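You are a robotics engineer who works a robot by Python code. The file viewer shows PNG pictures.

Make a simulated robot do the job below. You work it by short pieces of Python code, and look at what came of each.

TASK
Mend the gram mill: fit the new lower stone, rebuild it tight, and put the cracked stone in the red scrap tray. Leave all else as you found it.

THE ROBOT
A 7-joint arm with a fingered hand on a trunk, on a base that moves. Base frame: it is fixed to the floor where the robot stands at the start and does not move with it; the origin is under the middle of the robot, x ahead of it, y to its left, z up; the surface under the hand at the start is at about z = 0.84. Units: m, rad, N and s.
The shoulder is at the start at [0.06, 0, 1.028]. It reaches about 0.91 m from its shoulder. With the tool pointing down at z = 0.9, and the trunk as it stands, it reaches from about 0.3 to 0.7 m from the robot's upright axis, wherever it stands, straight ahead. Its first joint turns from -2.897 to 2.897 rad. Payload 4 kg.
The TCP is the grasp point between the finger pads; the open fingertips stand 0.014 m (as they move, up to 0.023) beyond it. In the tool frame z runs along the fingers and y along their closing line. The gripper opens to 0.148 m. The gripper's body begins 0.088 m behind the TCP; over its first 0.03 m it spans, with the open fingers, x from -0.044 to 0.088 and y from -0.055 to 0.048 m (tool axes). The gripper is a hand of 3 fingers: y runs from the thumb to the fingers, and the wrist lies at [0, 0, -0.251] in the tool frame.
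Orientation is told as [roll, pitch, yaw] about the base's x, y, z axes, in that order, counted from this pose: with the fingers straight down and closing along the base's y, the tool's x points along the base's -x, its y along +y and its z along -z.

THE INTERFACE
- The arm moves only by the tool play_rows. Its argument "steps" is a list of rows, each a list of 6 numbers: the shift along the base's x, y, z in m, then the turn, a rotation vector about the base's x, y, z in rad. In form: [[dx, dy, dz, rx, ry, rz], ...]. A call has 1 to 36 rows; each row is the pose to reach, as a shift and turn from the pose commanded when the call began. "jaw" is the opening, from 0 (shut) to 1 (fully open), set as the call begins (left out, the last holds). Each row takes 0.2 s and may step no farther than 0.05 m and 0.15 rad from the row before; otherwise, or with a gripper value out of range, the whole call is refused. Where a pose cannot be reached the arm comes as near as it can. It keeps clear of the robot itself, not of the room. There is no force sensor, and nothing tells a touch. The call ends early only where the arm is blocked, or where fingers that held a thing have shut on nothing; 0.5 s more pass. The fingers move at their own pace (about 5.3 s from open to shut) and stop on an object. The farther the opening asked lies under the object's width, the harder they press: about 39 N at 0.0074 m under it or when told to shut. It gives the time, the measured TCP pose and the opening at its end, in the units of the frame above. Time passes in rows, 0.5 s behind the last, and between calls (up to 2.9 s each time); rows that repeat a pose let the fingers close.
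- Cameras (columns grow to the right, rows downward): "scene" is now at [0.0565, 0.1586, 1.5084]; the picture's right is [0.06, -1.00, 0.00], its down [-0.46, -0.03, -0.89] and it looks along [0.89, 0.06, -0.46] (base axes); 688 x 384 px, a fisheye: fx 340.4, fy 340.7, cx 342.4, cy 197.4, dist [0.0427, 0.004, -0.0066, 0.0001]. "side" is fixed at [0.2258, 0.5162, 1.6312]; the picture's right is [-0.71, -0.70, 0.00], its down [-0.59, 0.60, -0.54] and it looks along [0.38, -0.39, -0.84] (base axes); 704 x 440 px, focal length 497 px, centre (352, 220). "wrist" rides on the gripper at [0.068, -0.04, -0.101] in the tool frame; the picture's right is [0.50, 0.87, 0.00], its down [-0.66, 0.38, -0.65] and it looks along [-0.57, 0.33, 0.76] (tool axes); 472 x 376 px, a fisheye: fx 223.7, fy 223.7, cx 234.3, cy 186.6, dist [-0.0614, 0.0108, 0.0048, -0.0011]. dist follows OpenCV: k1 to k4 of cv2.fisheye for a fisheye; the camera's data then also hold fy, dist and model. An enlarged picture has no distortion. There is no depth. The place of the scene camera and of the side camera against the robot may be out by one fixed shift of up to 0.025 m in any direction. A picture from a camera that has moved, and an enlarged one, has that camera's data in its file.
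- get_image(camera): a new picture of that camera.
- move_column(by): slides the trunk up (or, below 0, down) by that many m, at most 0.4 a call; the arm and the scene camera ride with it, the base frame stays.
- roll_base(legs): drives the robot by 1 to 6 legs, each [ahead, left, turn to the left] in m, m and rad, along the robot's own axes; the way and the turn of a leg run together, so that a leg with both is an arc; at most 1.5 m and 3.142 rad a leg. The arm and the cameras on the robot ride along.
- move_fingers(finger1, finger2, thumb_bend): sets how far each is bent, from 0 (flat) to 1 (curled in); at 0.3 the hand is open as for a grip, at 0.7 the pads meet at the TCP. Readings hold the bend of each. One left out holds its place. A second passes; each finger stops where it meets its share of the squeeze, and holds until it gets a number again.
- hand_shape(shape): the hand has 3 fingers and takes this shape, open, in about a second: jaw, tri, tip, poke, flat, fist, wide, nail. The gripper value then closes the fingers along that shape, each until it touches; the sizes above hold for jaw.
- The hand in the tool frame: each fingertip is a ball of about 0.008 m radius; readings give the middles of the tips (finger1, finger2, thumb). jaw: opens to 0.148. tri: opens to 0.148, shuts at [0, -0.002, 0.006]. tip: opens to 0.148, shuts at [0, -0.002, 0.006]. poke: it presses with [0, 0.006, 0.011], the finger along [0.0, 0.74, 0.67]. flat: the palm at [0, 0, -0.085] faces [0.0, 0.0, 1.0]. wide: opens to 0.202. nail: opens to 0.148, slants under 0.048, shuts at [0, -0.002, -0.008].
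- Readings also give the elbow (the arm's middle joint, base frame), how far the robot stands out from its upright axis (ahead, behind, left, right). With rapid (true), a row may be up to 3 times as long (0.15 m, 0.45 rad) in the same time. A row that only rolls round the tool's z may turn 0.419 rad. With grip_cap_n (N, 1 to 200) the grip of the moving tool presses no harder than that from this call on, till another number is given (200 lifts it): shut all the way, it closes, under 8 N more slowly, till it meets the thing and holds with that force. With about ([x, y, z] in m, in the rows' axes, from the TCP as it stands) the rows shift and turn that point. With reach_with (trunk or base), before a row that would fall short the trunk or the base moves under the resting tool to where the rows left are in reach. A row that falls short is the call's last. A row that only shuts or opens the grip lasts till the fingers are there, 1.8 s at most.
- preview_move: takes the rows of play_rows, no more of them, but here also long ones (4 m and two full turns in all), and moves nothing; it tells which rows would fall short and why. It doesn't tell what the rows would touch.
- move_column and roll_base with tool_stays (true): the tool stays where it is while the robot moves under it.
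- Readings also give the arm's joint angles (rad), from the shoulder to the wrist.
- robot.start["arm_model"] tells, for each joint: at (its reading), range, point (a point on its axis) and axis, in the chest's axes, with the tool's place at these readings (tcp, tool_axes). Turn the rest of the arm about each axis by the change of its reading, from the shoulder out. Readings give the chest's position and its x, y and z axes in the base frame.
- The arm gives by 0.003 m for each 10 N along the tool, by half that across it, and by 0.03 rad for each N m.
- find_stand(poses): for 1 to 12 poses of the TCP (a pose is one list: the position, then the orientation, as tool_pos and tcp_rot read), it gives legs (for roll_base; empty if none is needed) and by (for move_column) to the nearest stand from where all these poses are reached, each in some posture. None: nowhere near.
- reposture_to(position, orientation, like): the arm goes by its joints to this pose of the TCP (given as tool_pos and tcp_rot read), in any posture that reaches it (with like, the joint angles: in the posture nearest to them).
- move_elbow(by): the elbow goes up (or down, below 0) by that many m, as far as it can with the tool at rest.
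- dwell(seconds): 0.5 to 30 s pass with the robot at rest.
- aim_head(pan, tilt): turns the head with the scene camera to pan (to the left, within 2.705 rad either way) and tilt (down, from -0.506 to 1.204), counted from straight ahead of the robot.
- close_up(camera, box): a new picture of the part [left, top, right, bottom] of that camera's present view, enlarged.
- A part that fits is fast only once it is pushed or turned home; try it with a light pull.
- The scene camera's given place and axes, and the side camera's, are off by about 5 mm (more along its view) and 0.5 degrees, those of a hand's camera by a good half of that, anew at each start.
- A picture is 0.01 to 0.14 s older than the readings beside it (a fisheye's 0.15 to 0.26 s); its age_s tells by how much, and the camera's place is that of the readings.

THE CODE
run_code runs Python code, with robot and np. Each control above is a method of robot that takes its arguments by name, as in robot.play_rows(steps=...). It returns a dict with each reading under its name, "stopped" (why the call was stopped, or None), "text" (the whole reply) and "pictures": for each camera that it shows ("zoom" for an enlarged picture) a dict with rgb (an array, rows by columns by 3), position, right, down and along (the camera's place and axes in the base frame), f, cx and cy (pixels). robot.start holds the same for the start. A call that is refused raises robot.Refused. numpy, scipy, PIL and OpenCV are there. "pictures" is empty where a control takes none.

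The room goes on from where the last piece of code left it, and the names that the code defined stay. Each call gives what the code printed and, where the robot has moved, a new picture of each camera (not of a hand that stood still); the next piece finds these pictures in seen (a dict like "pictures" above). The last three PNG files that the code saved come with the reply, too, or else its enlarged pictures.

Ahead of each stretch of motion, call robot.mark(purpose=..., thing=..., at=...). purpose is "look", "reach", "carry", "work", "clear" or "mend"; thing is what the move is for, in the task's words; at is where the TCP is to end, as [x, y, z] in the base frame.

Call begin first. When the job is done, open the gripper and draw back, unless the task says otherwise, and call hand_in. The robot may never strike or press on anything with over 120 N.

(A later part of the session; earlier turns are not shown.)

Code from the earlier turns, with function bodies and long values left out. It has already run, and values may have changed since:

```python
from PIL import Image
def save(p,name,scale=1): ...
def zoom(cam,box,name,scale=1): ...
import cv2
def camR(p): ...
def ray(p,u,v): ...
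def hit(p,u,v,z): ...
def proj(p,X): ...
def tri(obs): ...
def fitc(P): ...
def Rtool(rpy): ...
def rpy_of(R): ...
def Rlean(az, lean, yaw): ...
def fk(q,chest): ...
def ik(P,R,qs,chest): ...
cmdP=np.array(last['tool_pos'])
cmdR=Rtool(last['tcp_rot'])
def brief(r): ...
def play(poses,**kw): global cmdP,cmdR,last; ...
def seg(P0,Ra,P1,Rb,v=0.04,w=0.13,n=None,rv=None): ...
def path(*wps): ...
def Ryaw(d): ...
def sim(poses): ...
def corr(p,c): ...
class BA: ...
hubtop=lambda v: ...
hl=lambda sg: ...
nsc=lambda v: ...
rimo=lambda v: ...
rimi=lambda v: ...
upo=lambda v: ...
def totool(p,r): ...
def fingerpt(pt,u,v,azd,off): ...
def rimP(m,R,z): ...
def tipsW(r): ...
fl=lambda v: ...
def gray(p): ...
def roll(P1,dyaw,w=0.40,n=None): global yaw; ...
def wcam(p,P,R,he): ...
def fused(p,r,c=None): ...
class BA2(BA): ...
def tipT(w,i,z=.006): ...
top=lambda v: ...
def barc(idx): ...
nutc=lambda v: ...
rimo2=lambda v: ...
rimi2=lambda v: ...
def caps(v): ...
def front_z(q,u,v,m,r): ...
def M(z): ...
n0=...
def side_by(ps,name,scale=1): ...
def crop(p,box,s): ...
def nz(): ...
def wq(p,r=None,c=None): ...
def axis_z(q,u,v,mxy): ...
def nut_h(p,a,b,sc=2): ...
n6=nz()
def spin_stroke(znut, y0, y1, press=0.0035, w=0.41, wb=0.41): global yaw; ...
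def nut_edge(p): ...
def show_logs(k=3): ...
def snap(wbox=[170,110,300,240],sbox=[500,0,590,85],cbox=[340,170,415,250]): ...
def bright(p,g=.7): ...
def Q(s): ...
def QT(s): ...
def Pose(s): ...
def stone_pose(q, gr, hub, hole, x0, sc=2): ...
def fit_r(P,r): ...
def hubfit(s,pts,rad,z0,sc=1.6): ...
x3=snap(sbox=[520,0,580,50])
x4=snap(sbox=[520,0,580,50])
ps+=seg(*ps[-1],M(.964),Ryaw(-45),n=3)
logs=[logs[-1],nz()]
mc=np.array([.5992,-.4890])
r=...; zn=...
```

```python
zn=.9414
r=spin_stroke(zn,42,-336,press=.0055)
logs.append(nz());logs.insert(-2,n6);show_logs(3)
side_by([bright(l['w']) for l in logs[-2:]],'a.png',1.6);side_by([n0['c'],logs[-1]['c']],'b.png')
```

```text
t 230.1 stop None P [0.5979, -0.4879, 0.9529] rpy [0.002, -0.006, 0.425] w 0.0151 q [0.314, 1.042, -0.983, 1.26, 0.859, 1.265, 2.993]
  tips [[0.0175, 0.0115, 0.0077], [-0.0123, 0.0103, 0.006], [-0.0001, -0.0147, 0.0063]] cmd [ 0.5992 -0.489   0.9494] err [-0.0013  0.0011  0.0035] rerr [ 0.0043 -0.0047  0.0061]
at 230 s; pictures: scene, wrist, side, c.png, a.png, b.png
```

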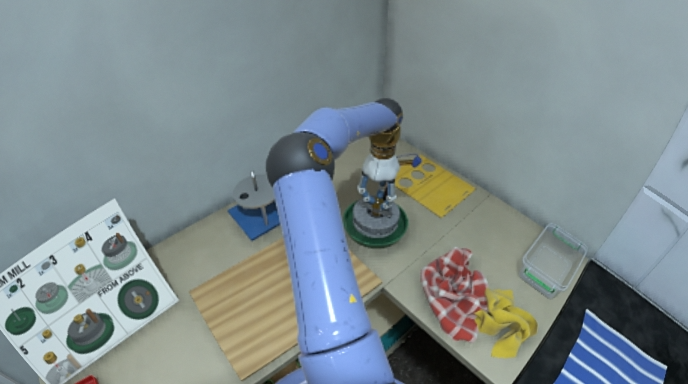

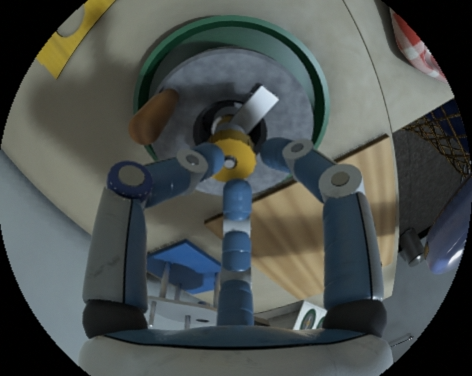

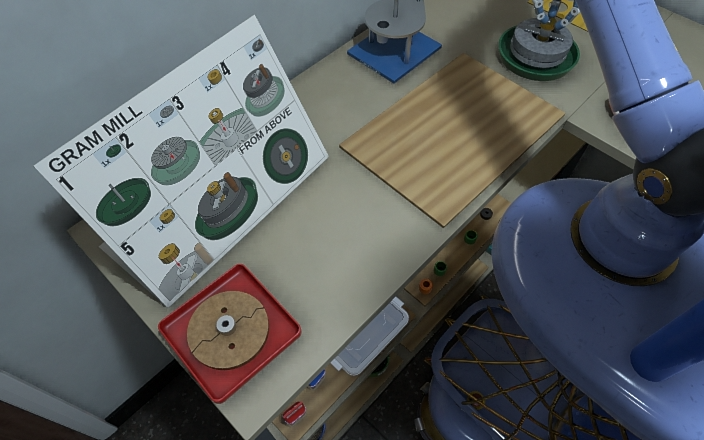

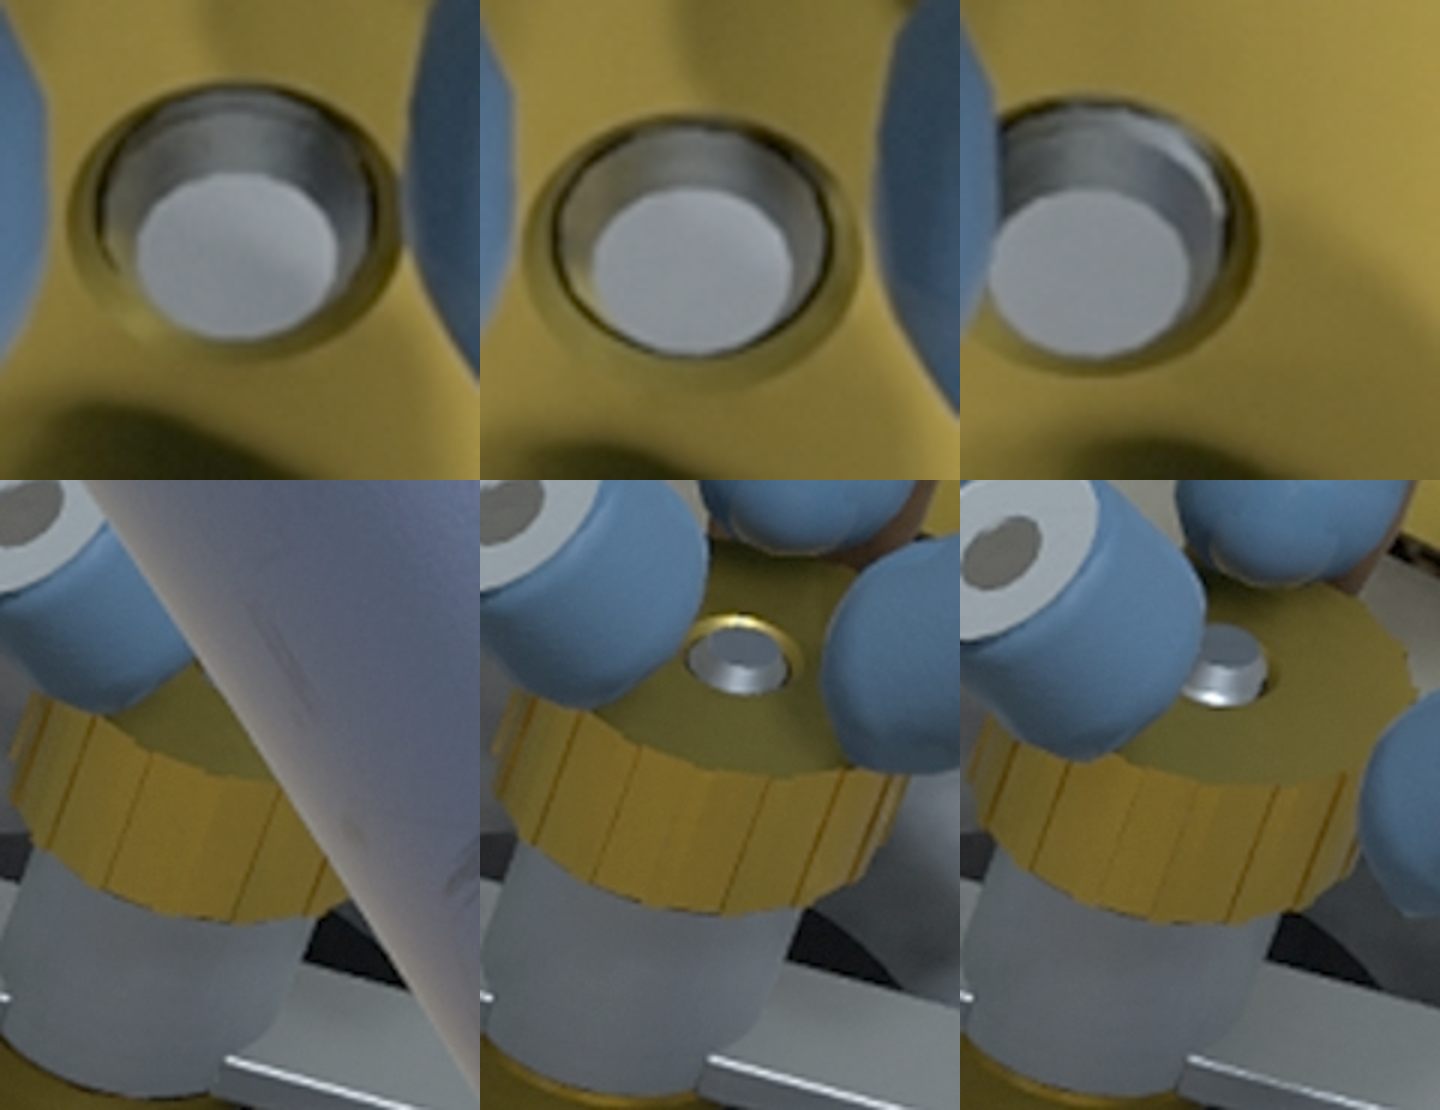

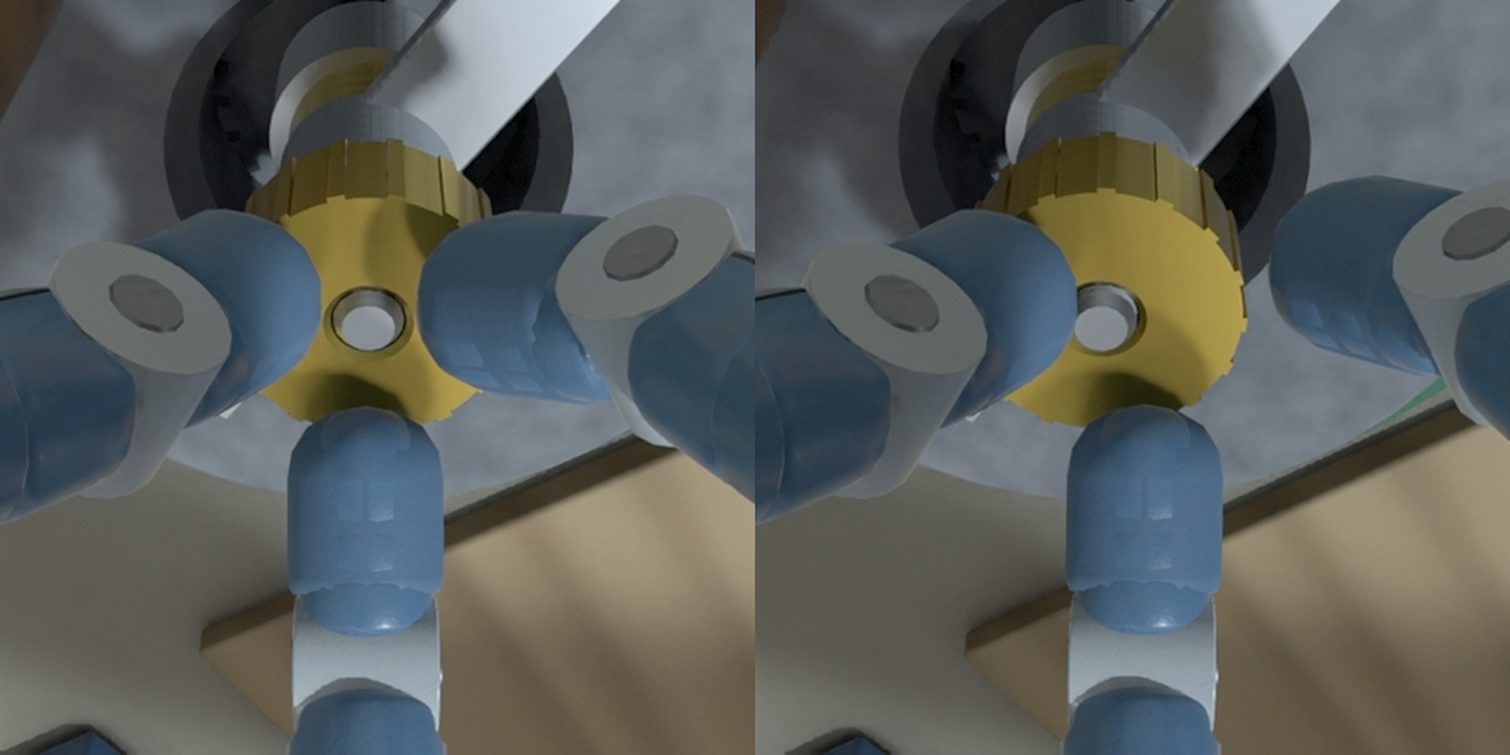

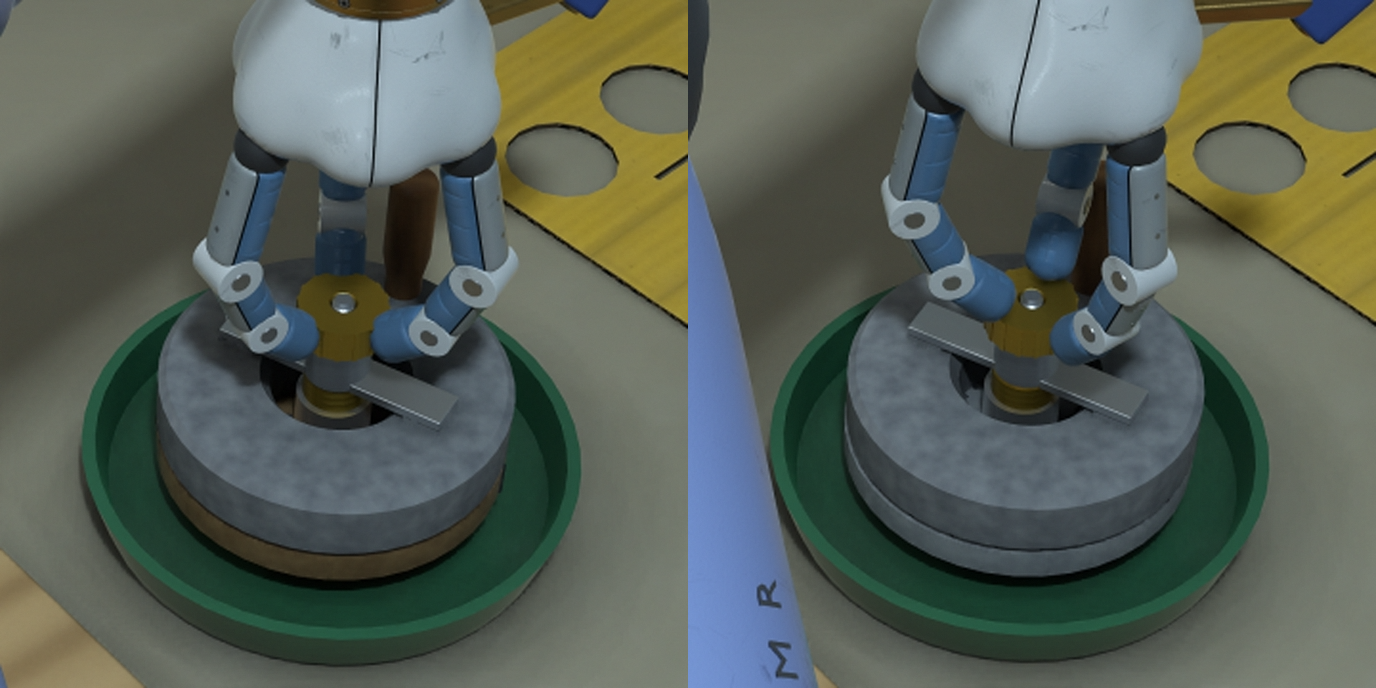

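```python
robot.mark(purpose="reach",thing="nut of the gram mill",at=[.6,-.489,.94])
mc=np.array([.5993,-.4886])
r=play(path((M(.969),Ryaw(-322),dict(n=2)),(M(.968),Ryaw(-290),dict(n=4)),(M(.96),Ryaw(-266),dict(n=3)),(M(.940),Ryaw(-258),dict(n=3))),jaw=.044/.148);yaw=-258.
y0=nz()
r=play([(cmdP,cmdR)],jaw=0,grip_cap_n=39)
ys=[nz()]
robot.mark(purpose="work",thing="nut of the gram mill (tighten)",at=[.6,-.489,.94])
for k in range(3):
    r=play(path(roll(cmdP,-16,n=3)));yaw-=16;ys.append(nz())
    if r['stopped'] or np.linalg.norm(np.array(r['tool_pos'])-cmdP)>.0045:break
im=np.vstack([np.hstack([bright(y['w'])['rgb'] for y in ([y0]+ys+[ys[-1]]*3)[i:i+3]]) for i in (0,3)]);save({'rgb':im},'a.png')
side_by([ys[0]['c'],ys[-1]['c']],'b.png');side_by([y0['s'],ys[-1]['s']],'c.png')
```

```text
t 232.9 stop None P [0.5989, -0.4878, 0.9391] rpy [-0.001, 0.004, 1.781] w 0.0449 q [0.405, 0.969, -0.75, 1.278, 0.665, 1.141, 1.73]
  tips [[0.0259, 0.0154, 0.006], [-0.0268, 0.0151, 0.0064], [0.0002, -0.0303, 0.0057]] cmd [ 0.5993 -0.4886  0.94  ] err [-0.0004  0.0008 -0.0009] rerr [-0.0037 -0.0018  0.0008]
t 234.6 stop None P [0.599, -0.4878, 0.9375] rpy [-0.001, 0.004, 1.782] w 0.0281 q [0.403, 0.969, -0.75, 1.279, 0.667, 1.138, 1.73]
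  tips [[0.0179, 0.0108, 0.0051], [-0.0147, 0.0107, 0.005], [0.0002, -0.0212, 0.0055]] cmd [ 0.5993 -0.4886  0.94  ] err [-0.0003  0.0008 -0.0025] rerr [-0.0037 -0.0018  0.0018]
t 235.7 stop None P [0.5994, -0.488, 0.9376] rpy [-0.003, 0.001, 1.506] w 0.0278 q [0.384, 0.988, -0.798, 1.276, 0.709, 1.159, 1.983]
  tips [[0.0193, 0.0081, 0.005], [-0.013, 0.0132, 0.0046], [0.0002, -0.02, 0.005]] cmd [ 0.5993 -0.4886  0.94  ] err [ 0.0001  0.0006 -0.0024] rerr [-0.0012 -0.0029  0.005 ]
t 236.7 stop None P [0.6001, -0.4879, 0.9371] rpy [0.001, 0.002, 1.229] w 0.0278 q [0.365, 1.009, -0.843, 1.269, 0.75, 1.182, 2.241]
  tips [[0.0193, 0.0081, 0.005], [-0.0148, 0.0119, 0.005], [0.0002, -0.02, 0.005]] cmd [ 0.5993 -0.4886  0.94  ] err [ 0.0008  0.0007 -0.0029] rerr [-0.0015  0.0016  0.0073]
t 237.7 stop None P [0.6013, -0.4879, 0.9373] rpy [0.002, -0.002, 0.959] w 0.0281 q [0.34, 1.04, -0.908, 1.26, 0.813, 1.215, 2.485]
  tips [[0.0212, 0.0055, 0.005], [-0.0157, 0.0081, 0.0053], [-0.0003, -0.0185, 0.0038]] cmd [ 0.5993 -0.4886  0.94  ] err [ 0.002   0.0007 -0.0027] rerr [0.0028 0.0005 0.0165]
at 238 s; pictures: scene, wrist, side, a.png, b.png, c.png
```

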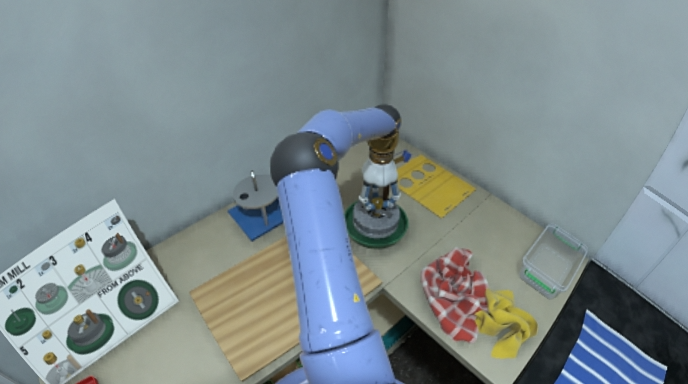

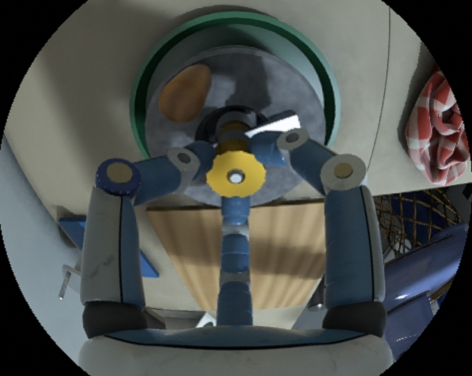

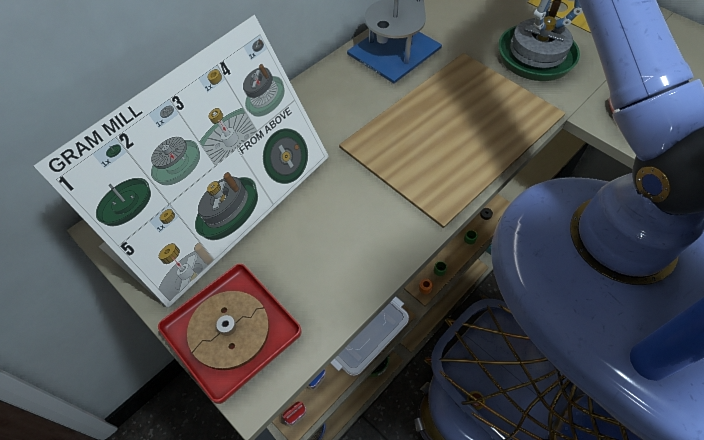

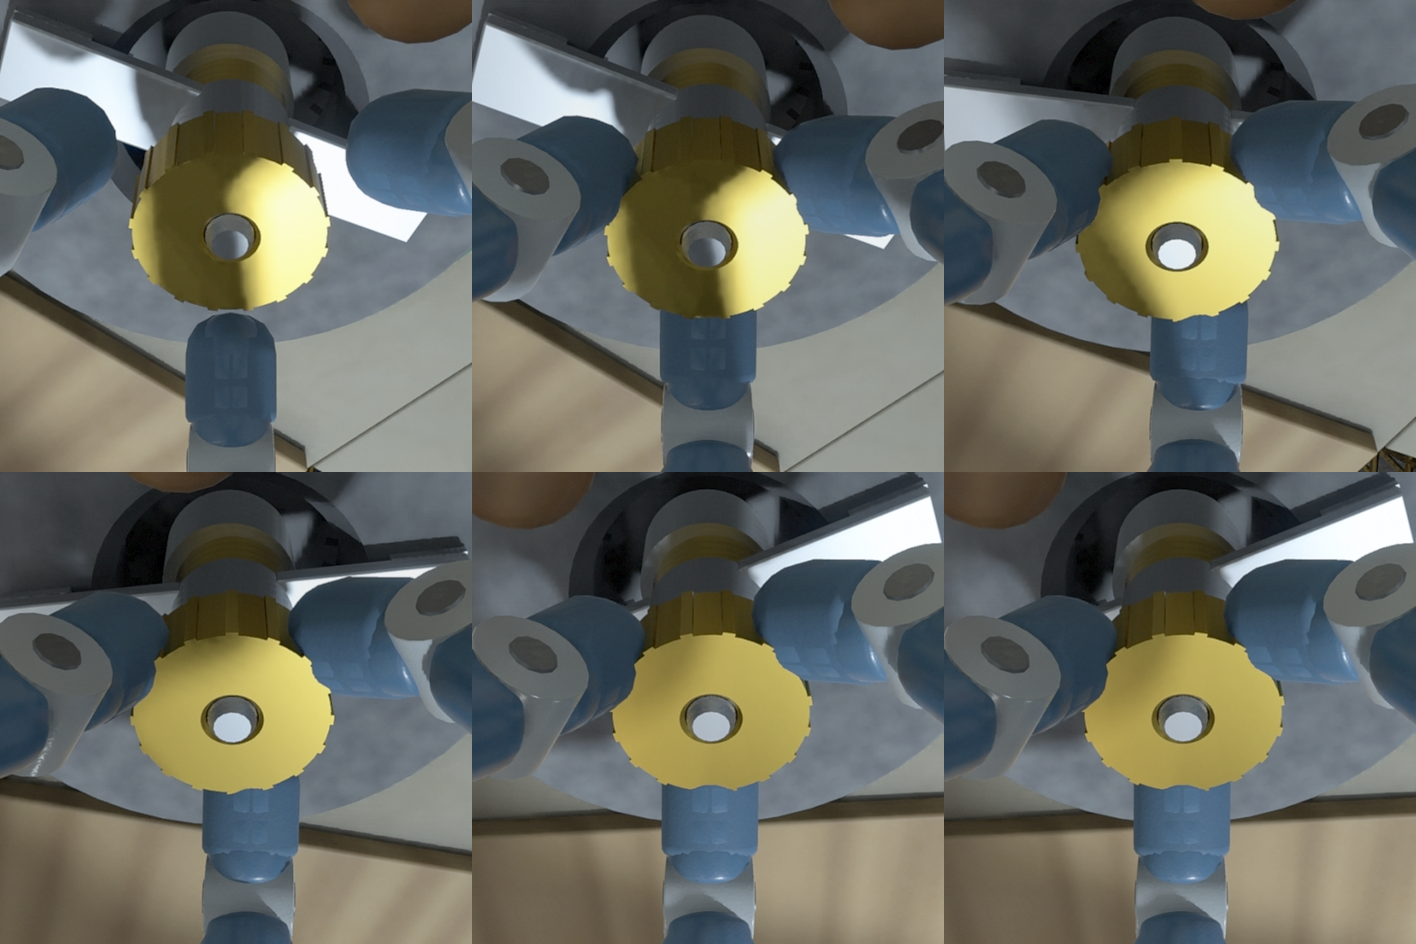

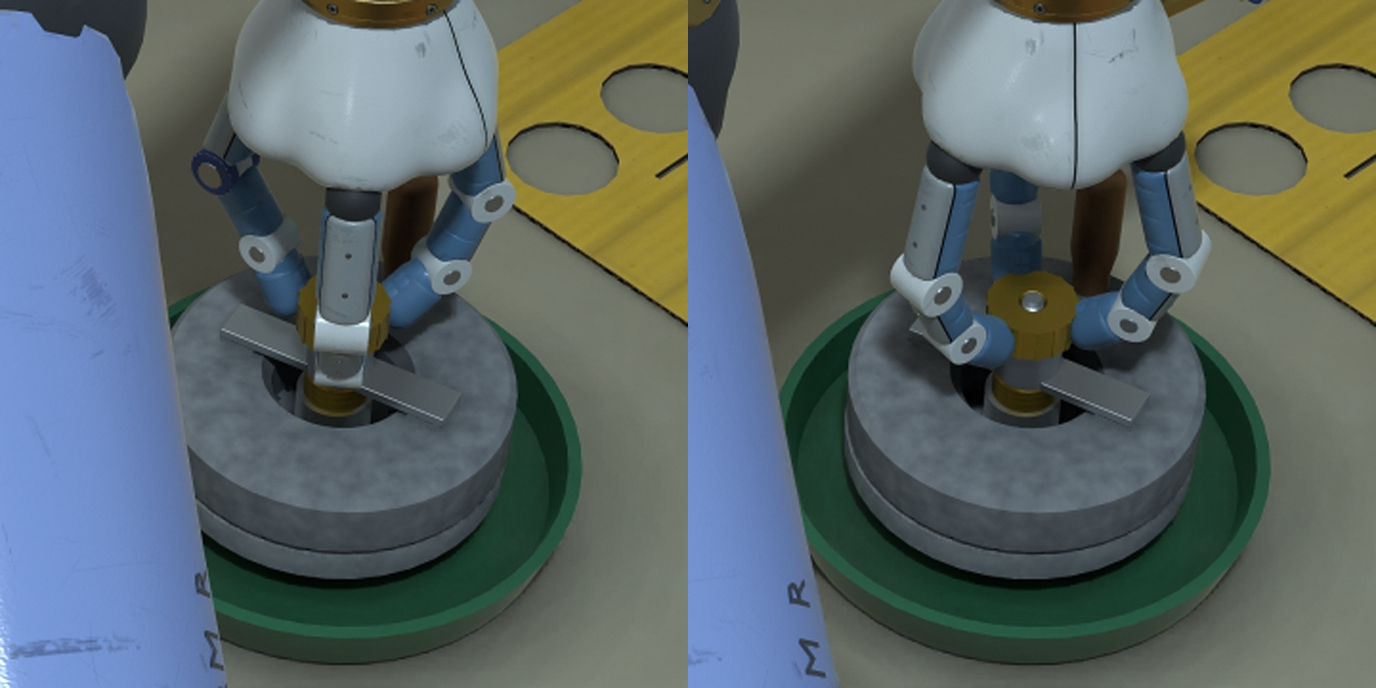

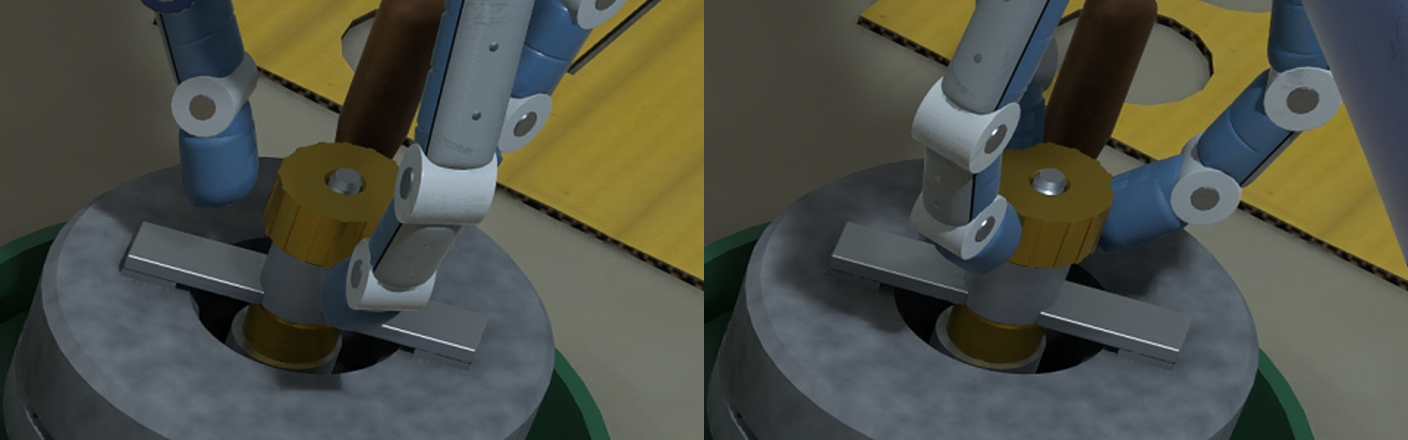

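```python
A=np.hstack([crop(bright(n0['w']),(190,205,275,285),6),crop(bright(ys[0]['w']),(195,205,280,285),6),crop(bright(ys[-1]['w']),(197,207,282,287),6)])
Image.fromarray(A).save('a.png')
def ridge_phase(s,cuv):
    q=wq(s['w']);c=hit(q,*cuv,.9403);g=gray(s['w'])
    az0=np.arctan2(q['position'][1]-c[1],q['position'][0]-c[0])
    a=az0+np.radians(np.arange(-33.75,33.75,.25))
    uv=proj(q,c+.01635*np.c_[np.cos(a),np.sin(a),0*a]).astype('float32')
    val=cv2.remap(g,uv[:,0][None],uv[:,1][None],cv2.INTER_LINEAR)[0];val=val-np.polyval(np.polyfit(a-az0,val,2),a-az0)
    return round(float(np.degrees(np.angle((val*np.exp(16j*a)).sum()))/16%22.5),1)
print('start',ridge_phase(n0,(230.5,244)),'now',[ridge_phase(s,c) for s,c in zip(ys,[(237,245),(233,245),(232,248),(239,247)])])
```

```text
start 18.5 now [12.8, 6.3, 11.6, 8.7]
at 238 s; pictures: a.png
```

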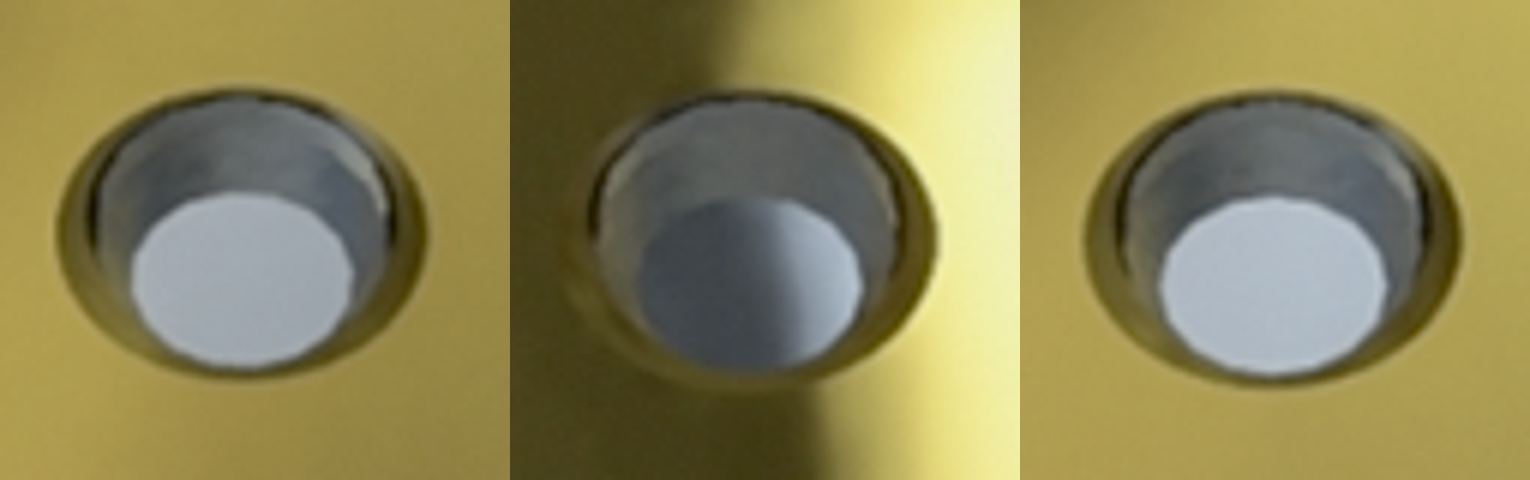

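```python
r=play(path(roll(cmdP,-8,n=2)));yaw-=8;ys.append(nz())
g=gray(ys[-1]['w']);res=cv2.matchTemplate(g,gray(ys[-2]['w'])[215:280,200:279],cv2.TM_CCOEFF_NORMED);_,mx,_,loc=cv2.minMaxLoc(res)
cuv=(loc[0]+39,loc[1]+32);print(mx,cuv,ridge_phase(ys[-1],cuv))
side_by([bright(y['w']) for y in ys[-2:]],'a.png',1.6);side_by([y['c'] for y in ys[-2:]],'b.png')
```

```text
t 238.6 stop None P [0.6028, -0.4871, 0.9381] rpy [-0.003, -0.005, 0.827] w 0.0274 q [0.333, 1.045, -0.925, 1.264, 0.836, 1.22, 2.604]
  tips [[0.0219, 0.004, 0.0057], [-0.0157, 0.0089, 0.0053], [-0.0003, -0.0185, 0.0038]] cmd [ 0.5993 -0.4886  0.94  ] err [ 0.0035  0.0015 -0.0019] rerr [ 0.0016 -0.0056  0.0241]
0.9601017236709595 (244, 246) 8.6
at 239 s; pictures: scene, wrist, side, a.png, b.png
```

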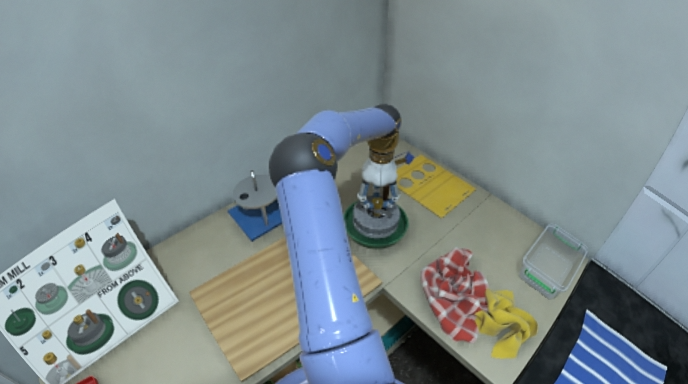

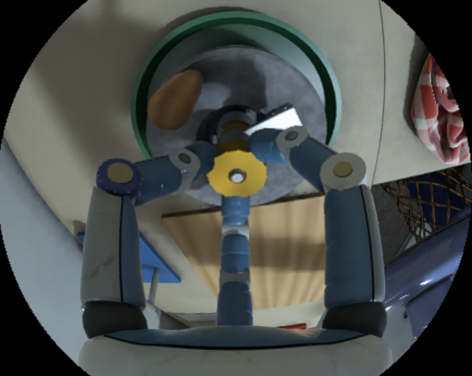

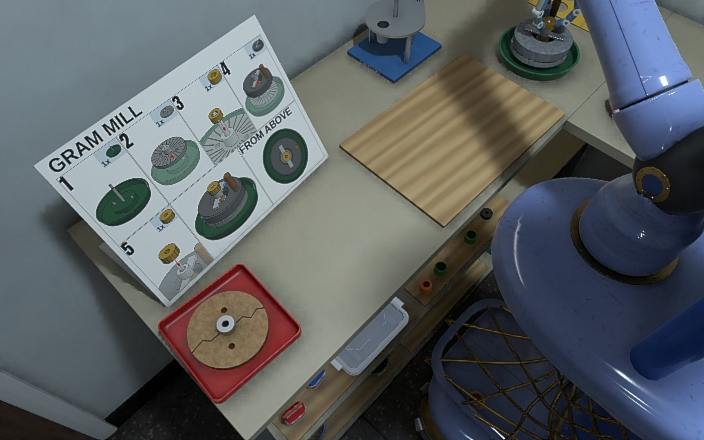

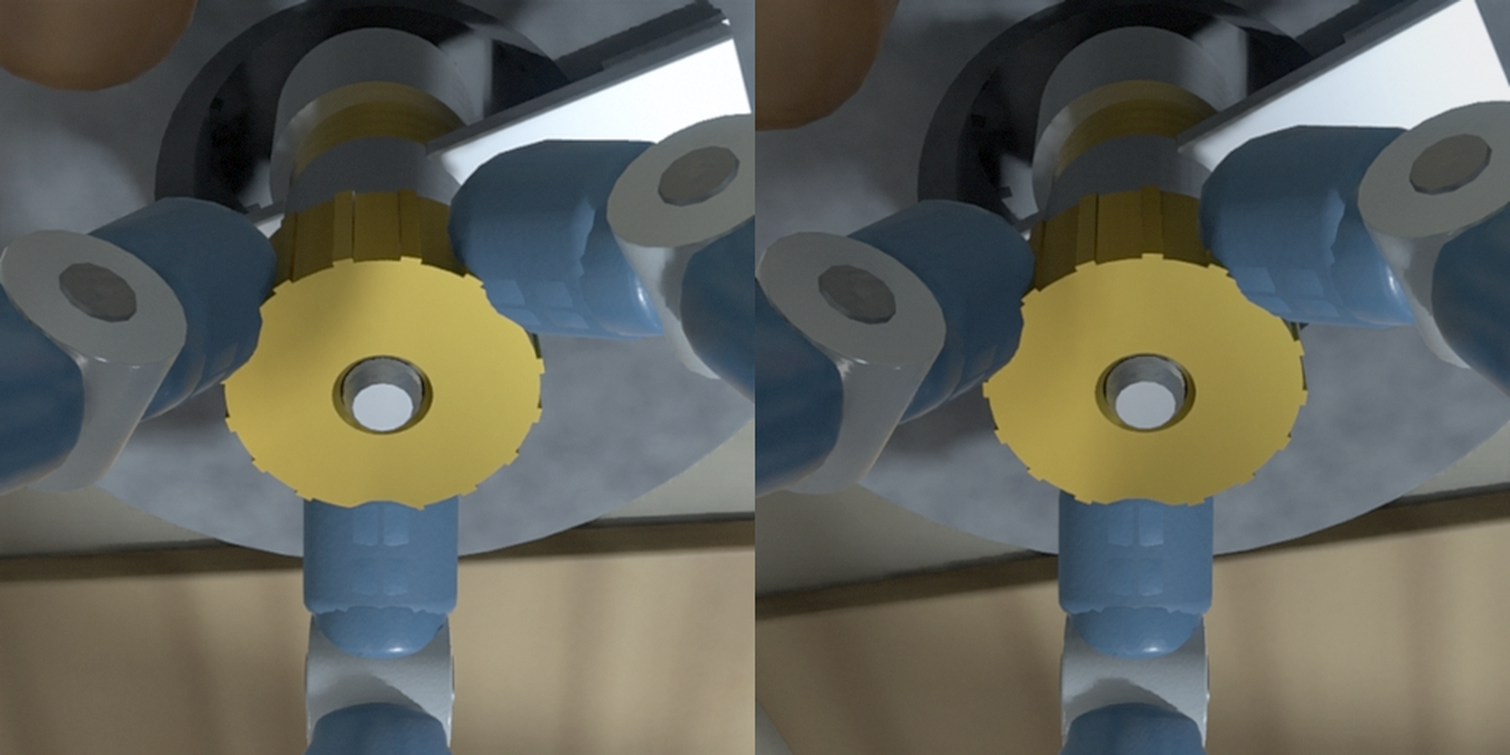

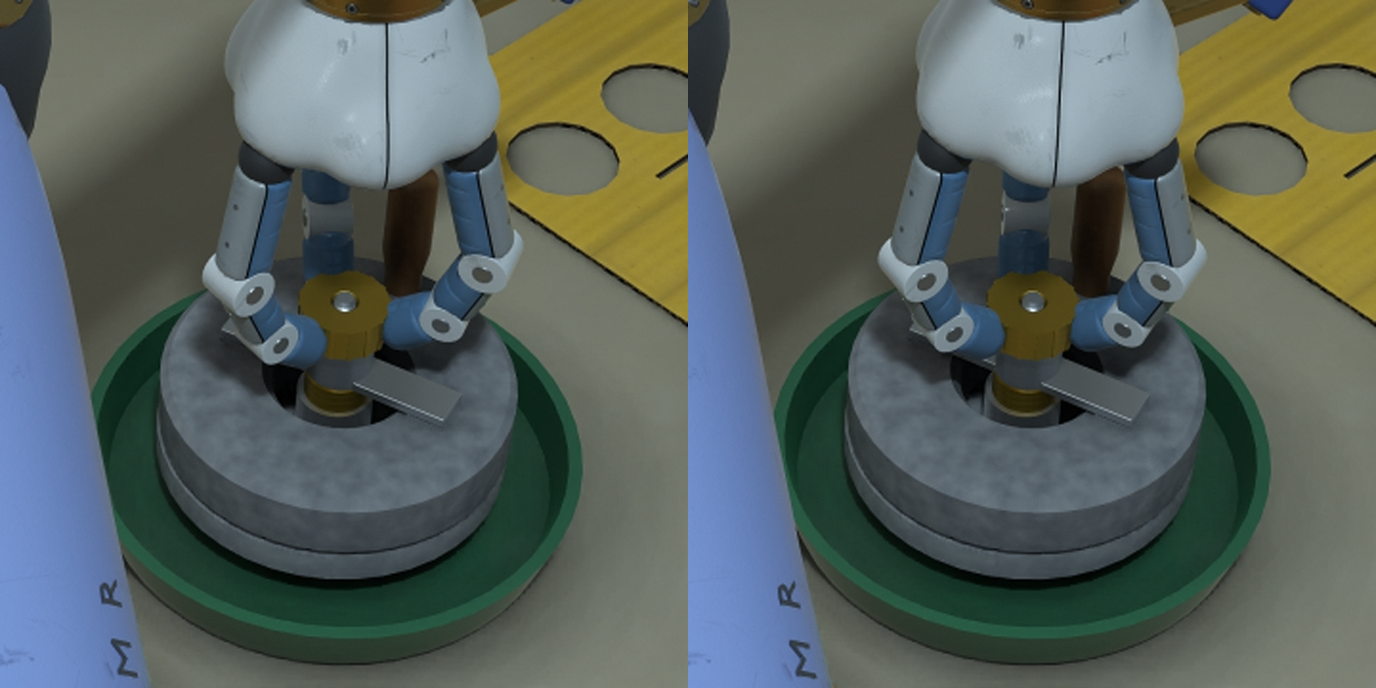

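```python
robot.mark(purpose="clear",thing="nut of the gram mill",at=[.6,-.489,.99])
r=play([(cmdP,cmdR)],jaw=.046/.148)
y9=nz()
r=play(path((M(.96),Ryaw(-300),dict(n=2)),(M(.992),Ryaw(-280),dict(n=3))),jaw=.054/.148);yaw=-280.
y10=snap([160,60,310,210])
robot.mark(purpose="reach",thing="gram mill (rim of its pan)",at=[.516,-.47,.866])
m1=np.array([.6003,-.4890]);mT=np.array([.8235,-.5395])
dpush=np.r_[mT-m1,0];Lp=np.linalg.norm(dpush);dpush/=Lp
azr=np.arctan2(-dpush[1],-dpush[0]);er=-dpush
Rrim=Rlean(azr-np.pi,np.radians(16),azr-np.pi-np.pi/2)
Rm=Rlean(azr-np.pi,np.radians(11),np.radians(-115))
ps=path(roll(cmdP,120,w=.4),([.535,-.474,.985],Rm,dict(w=.14)),(rimP(m1,.089,.93),Rrim,dict(n=3)),(rimP(m1,.087,.895),Rrim,dict(n=2)))
sim(ps[::2])
r=play(ps,jaw=.028/.148)
z0=snap([150,50,370,270],[490,0,600,90])
side_by([bright(y9['w']),bright(y10['w'])],'c.png',1.6);save(bright(z0['w']),'a.png',2);side_by([y10['s'],y10['c']],'b.png')
```

```text
t 240.1 stop None P [0.6006, -0.4893, 0.9402] rpy [0.0, -0.003, 0.802] w 0.0452 q [0.332, 1.045, -0.932, 1.265, 0.836, 1.223, 2.627]
  tips [[0.0274, 0.0153, 0.0056], [-0.0274, 0.0167, 0.0063], [0.0, -0.0304, 0.0061]] cmd [ 0.5993 -0.4886  0.94  ] err [ 0.0013 -0.0007  0.0002] rerr [ 0.0022 -0.0021 -0.0009]
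t 241.5 stop None P [0.5994, -0.4897, 0.9913] rpy [-0.004, -0.001, 1.399] w 0.0529 q [0.374, 0.935, -0.857, 1.216, 0.693, 1.278, 2.107]
  tips [[0.0301, 0.0174, 0.0058], [-0.0304, 0.0165, 0.0061], [0.0005, -0.035, 0.0055]] cmd [ 0.5993 -0.4886  0.992 ] err [ 0.0001 -0.0011 -0.0007] rerr [ 0.0003 -0.0041  0.0027]
sim q [ 1.0114  0.6282 -0.0039  1.8705  0.4403  0.4841 -1.1671] worst 0.0
t 245.5 stop None P [0.5153, -0.4695, 0.9002] rpy [0.276, 0.002, -1.794] w 0.0274 q [0.988, 0.632, -0.031, 1.864, 0.466, 0.492, -1.183]
  tips [[0.0191, 0.0115, 0.0061], [-0.0191, 0.0115, 0.0054], [0.0004, -0.0222, 0.0056]] cmd [ 0.5138 -0.4694  0.9008] err [ 0.0015 -0.0001 -0.0006] rerr [ 0.0027  0.0027 -0.0007]
at 246 s; pictures: scene, wrist, side, c.png, a.png, b.png
```

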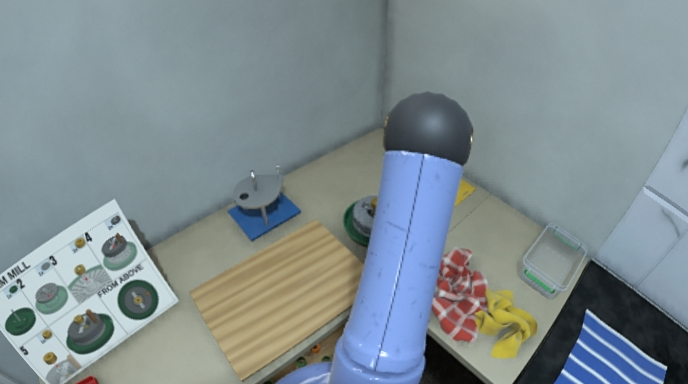

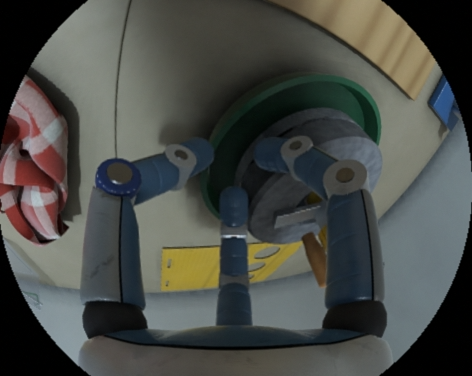

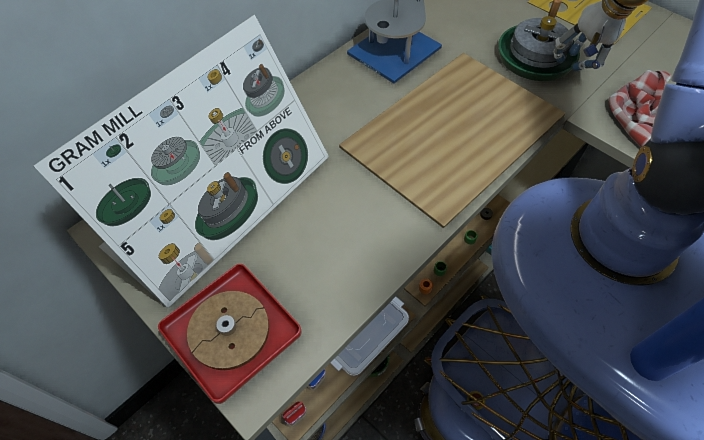

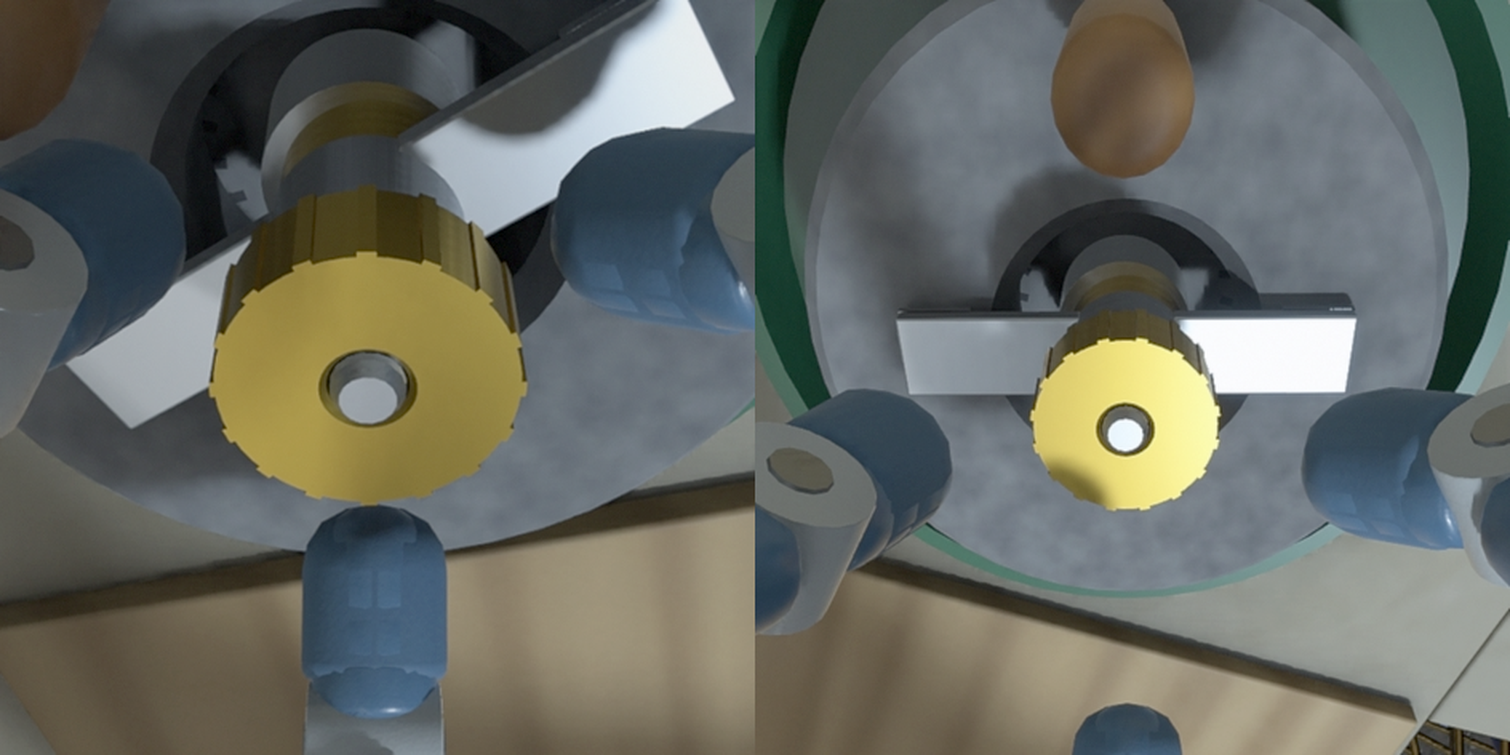

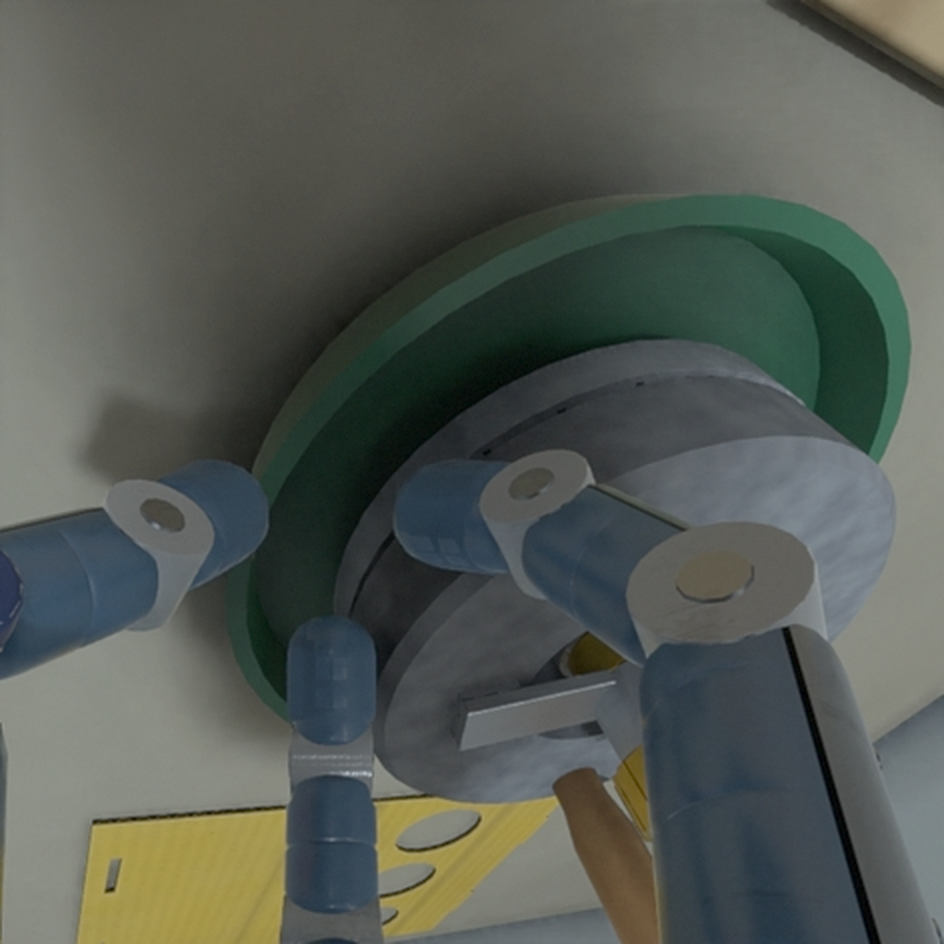

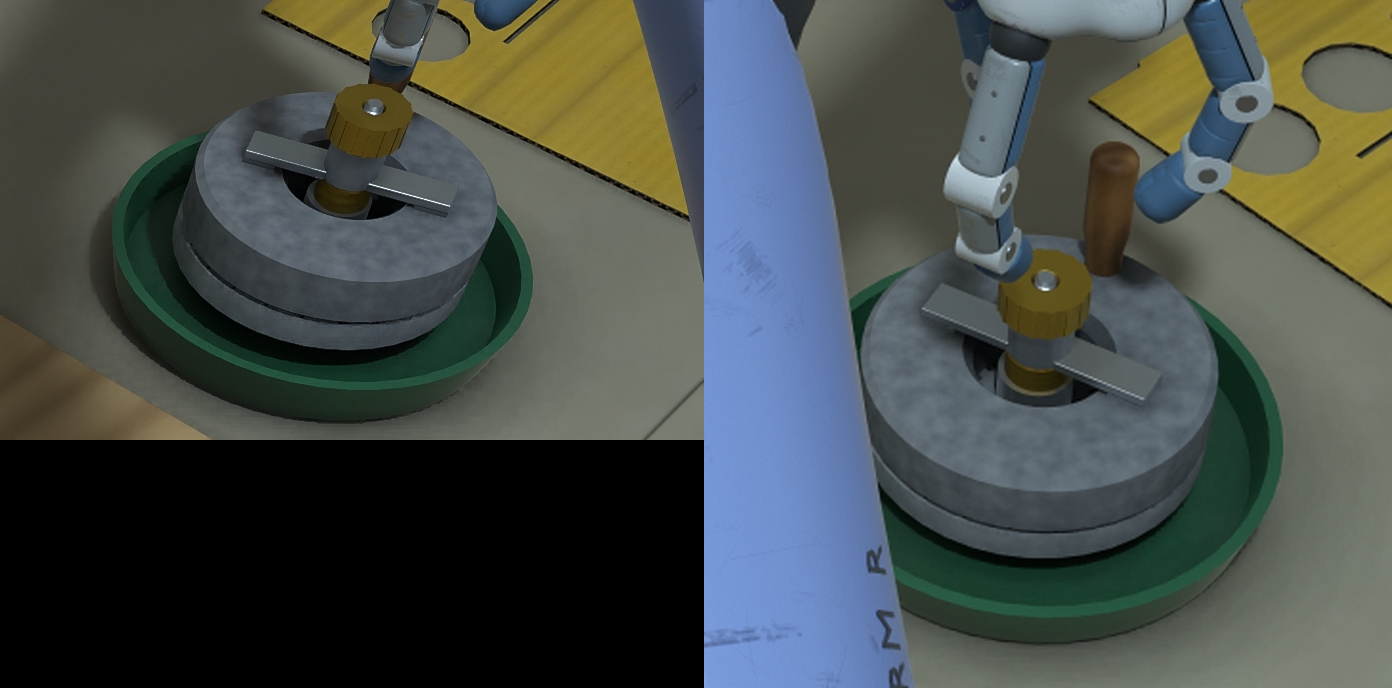

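```python
r=play(path((rimP(m1,.0872,.876),Rrim,dict(n=2)),(rimP(m1,.087,.8598),Rrim,dict(n=3))))
z1=snap([150,70,350,270],[490,0,600,90])
if r['stopped'] is None and abs(r['tool_pos'][2]-cmdP[2])<.003:
    r=play([(cmdP,cmdR)],jaw=0,grip_cap_n=32)
    Pg2=cmdP.copy()
    robot.mark(purpose="carry",thing="gram mill",at=[float(x) for x in Pg2+dpush*Lp])
    up=np.array([0,0,.0085])
    r=play(path((Pg2+up,None,dict(n=2)),(Pg2+up+dpush*.012,None,dict(n=3))))
    print(r['chest axes'],r['robot x, y, heading'])
z2=snap([150,70,350,270],[490,0,600,90])
side_by([bright(z1['w']),bright(z2['w'])],'a.png',1.6);side_by([z1['s'],z2['s']],'b.png')
```

```text
t 247.0 stop None P [0.5153, -0.4686, 0.8653] rpy [0.276, 0.002, -1.794] w 0.0274 q [1.021, 0.71, 0.009, 1.862, 0.49, 0.417, -1.225]
  tips [[0.0191, 0.0115, 0.0061], [-0.0191, 0.0115, 0.0054], [0.0004, -0.0222, 0.0056]] cmd [ 0.5138 -0.4694  0.8656] err [ 0.0015  0.0008 -0.0003] rerr [ 0.0027  0.0027 -0.0007]
t 248.8 stop None P [0.5159, -0.4709, 0.8641] rpy [0.276, 0.002, -1.794] w 0.002 q [1.019, 0.714, 0.009, 1.861, 0.49, 0.415, -1.225]
  tips [[0.0053, 0.0058, 0.0056], [-0.005, 0.0062, 0.006], [-0.0005, -0.0091, 0.0056]] cmd [ 0.5138 -0.4694  0.8656] err [ 0.0021 -0.0015 -0.0015] rerr [ 0.0027  0.0027 -0.0007]
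t 250.2 stop None P [0.5227, -0.4718, 0.8683] rpy [0.269, 0.004, -1.794] w 0.0021 q [0.988, 0.716, -0.014, 1.833, 0.475, 0.443, -1.187]
  tips [[0.0045, 0.0013, 0.0053], [-0.004, 0.0029, 0.004], [-0.0003, -0.0114, 0.0066]] cmd [ 0.5255 -0.4721  0.8741] err [-0.0028  0.0003 -0.0058] rerr [ 0.0062  0.0091 -0.0007]
[[1.0, 0.001, 0.0005], [-0.001, 1.0, 0.0005], [-0.0005, -0.0005, 1.0]] [0.1473, -0.0725, 0.002]
at 250 s; pictures: scene, wrist, side, a.png, b.png
```

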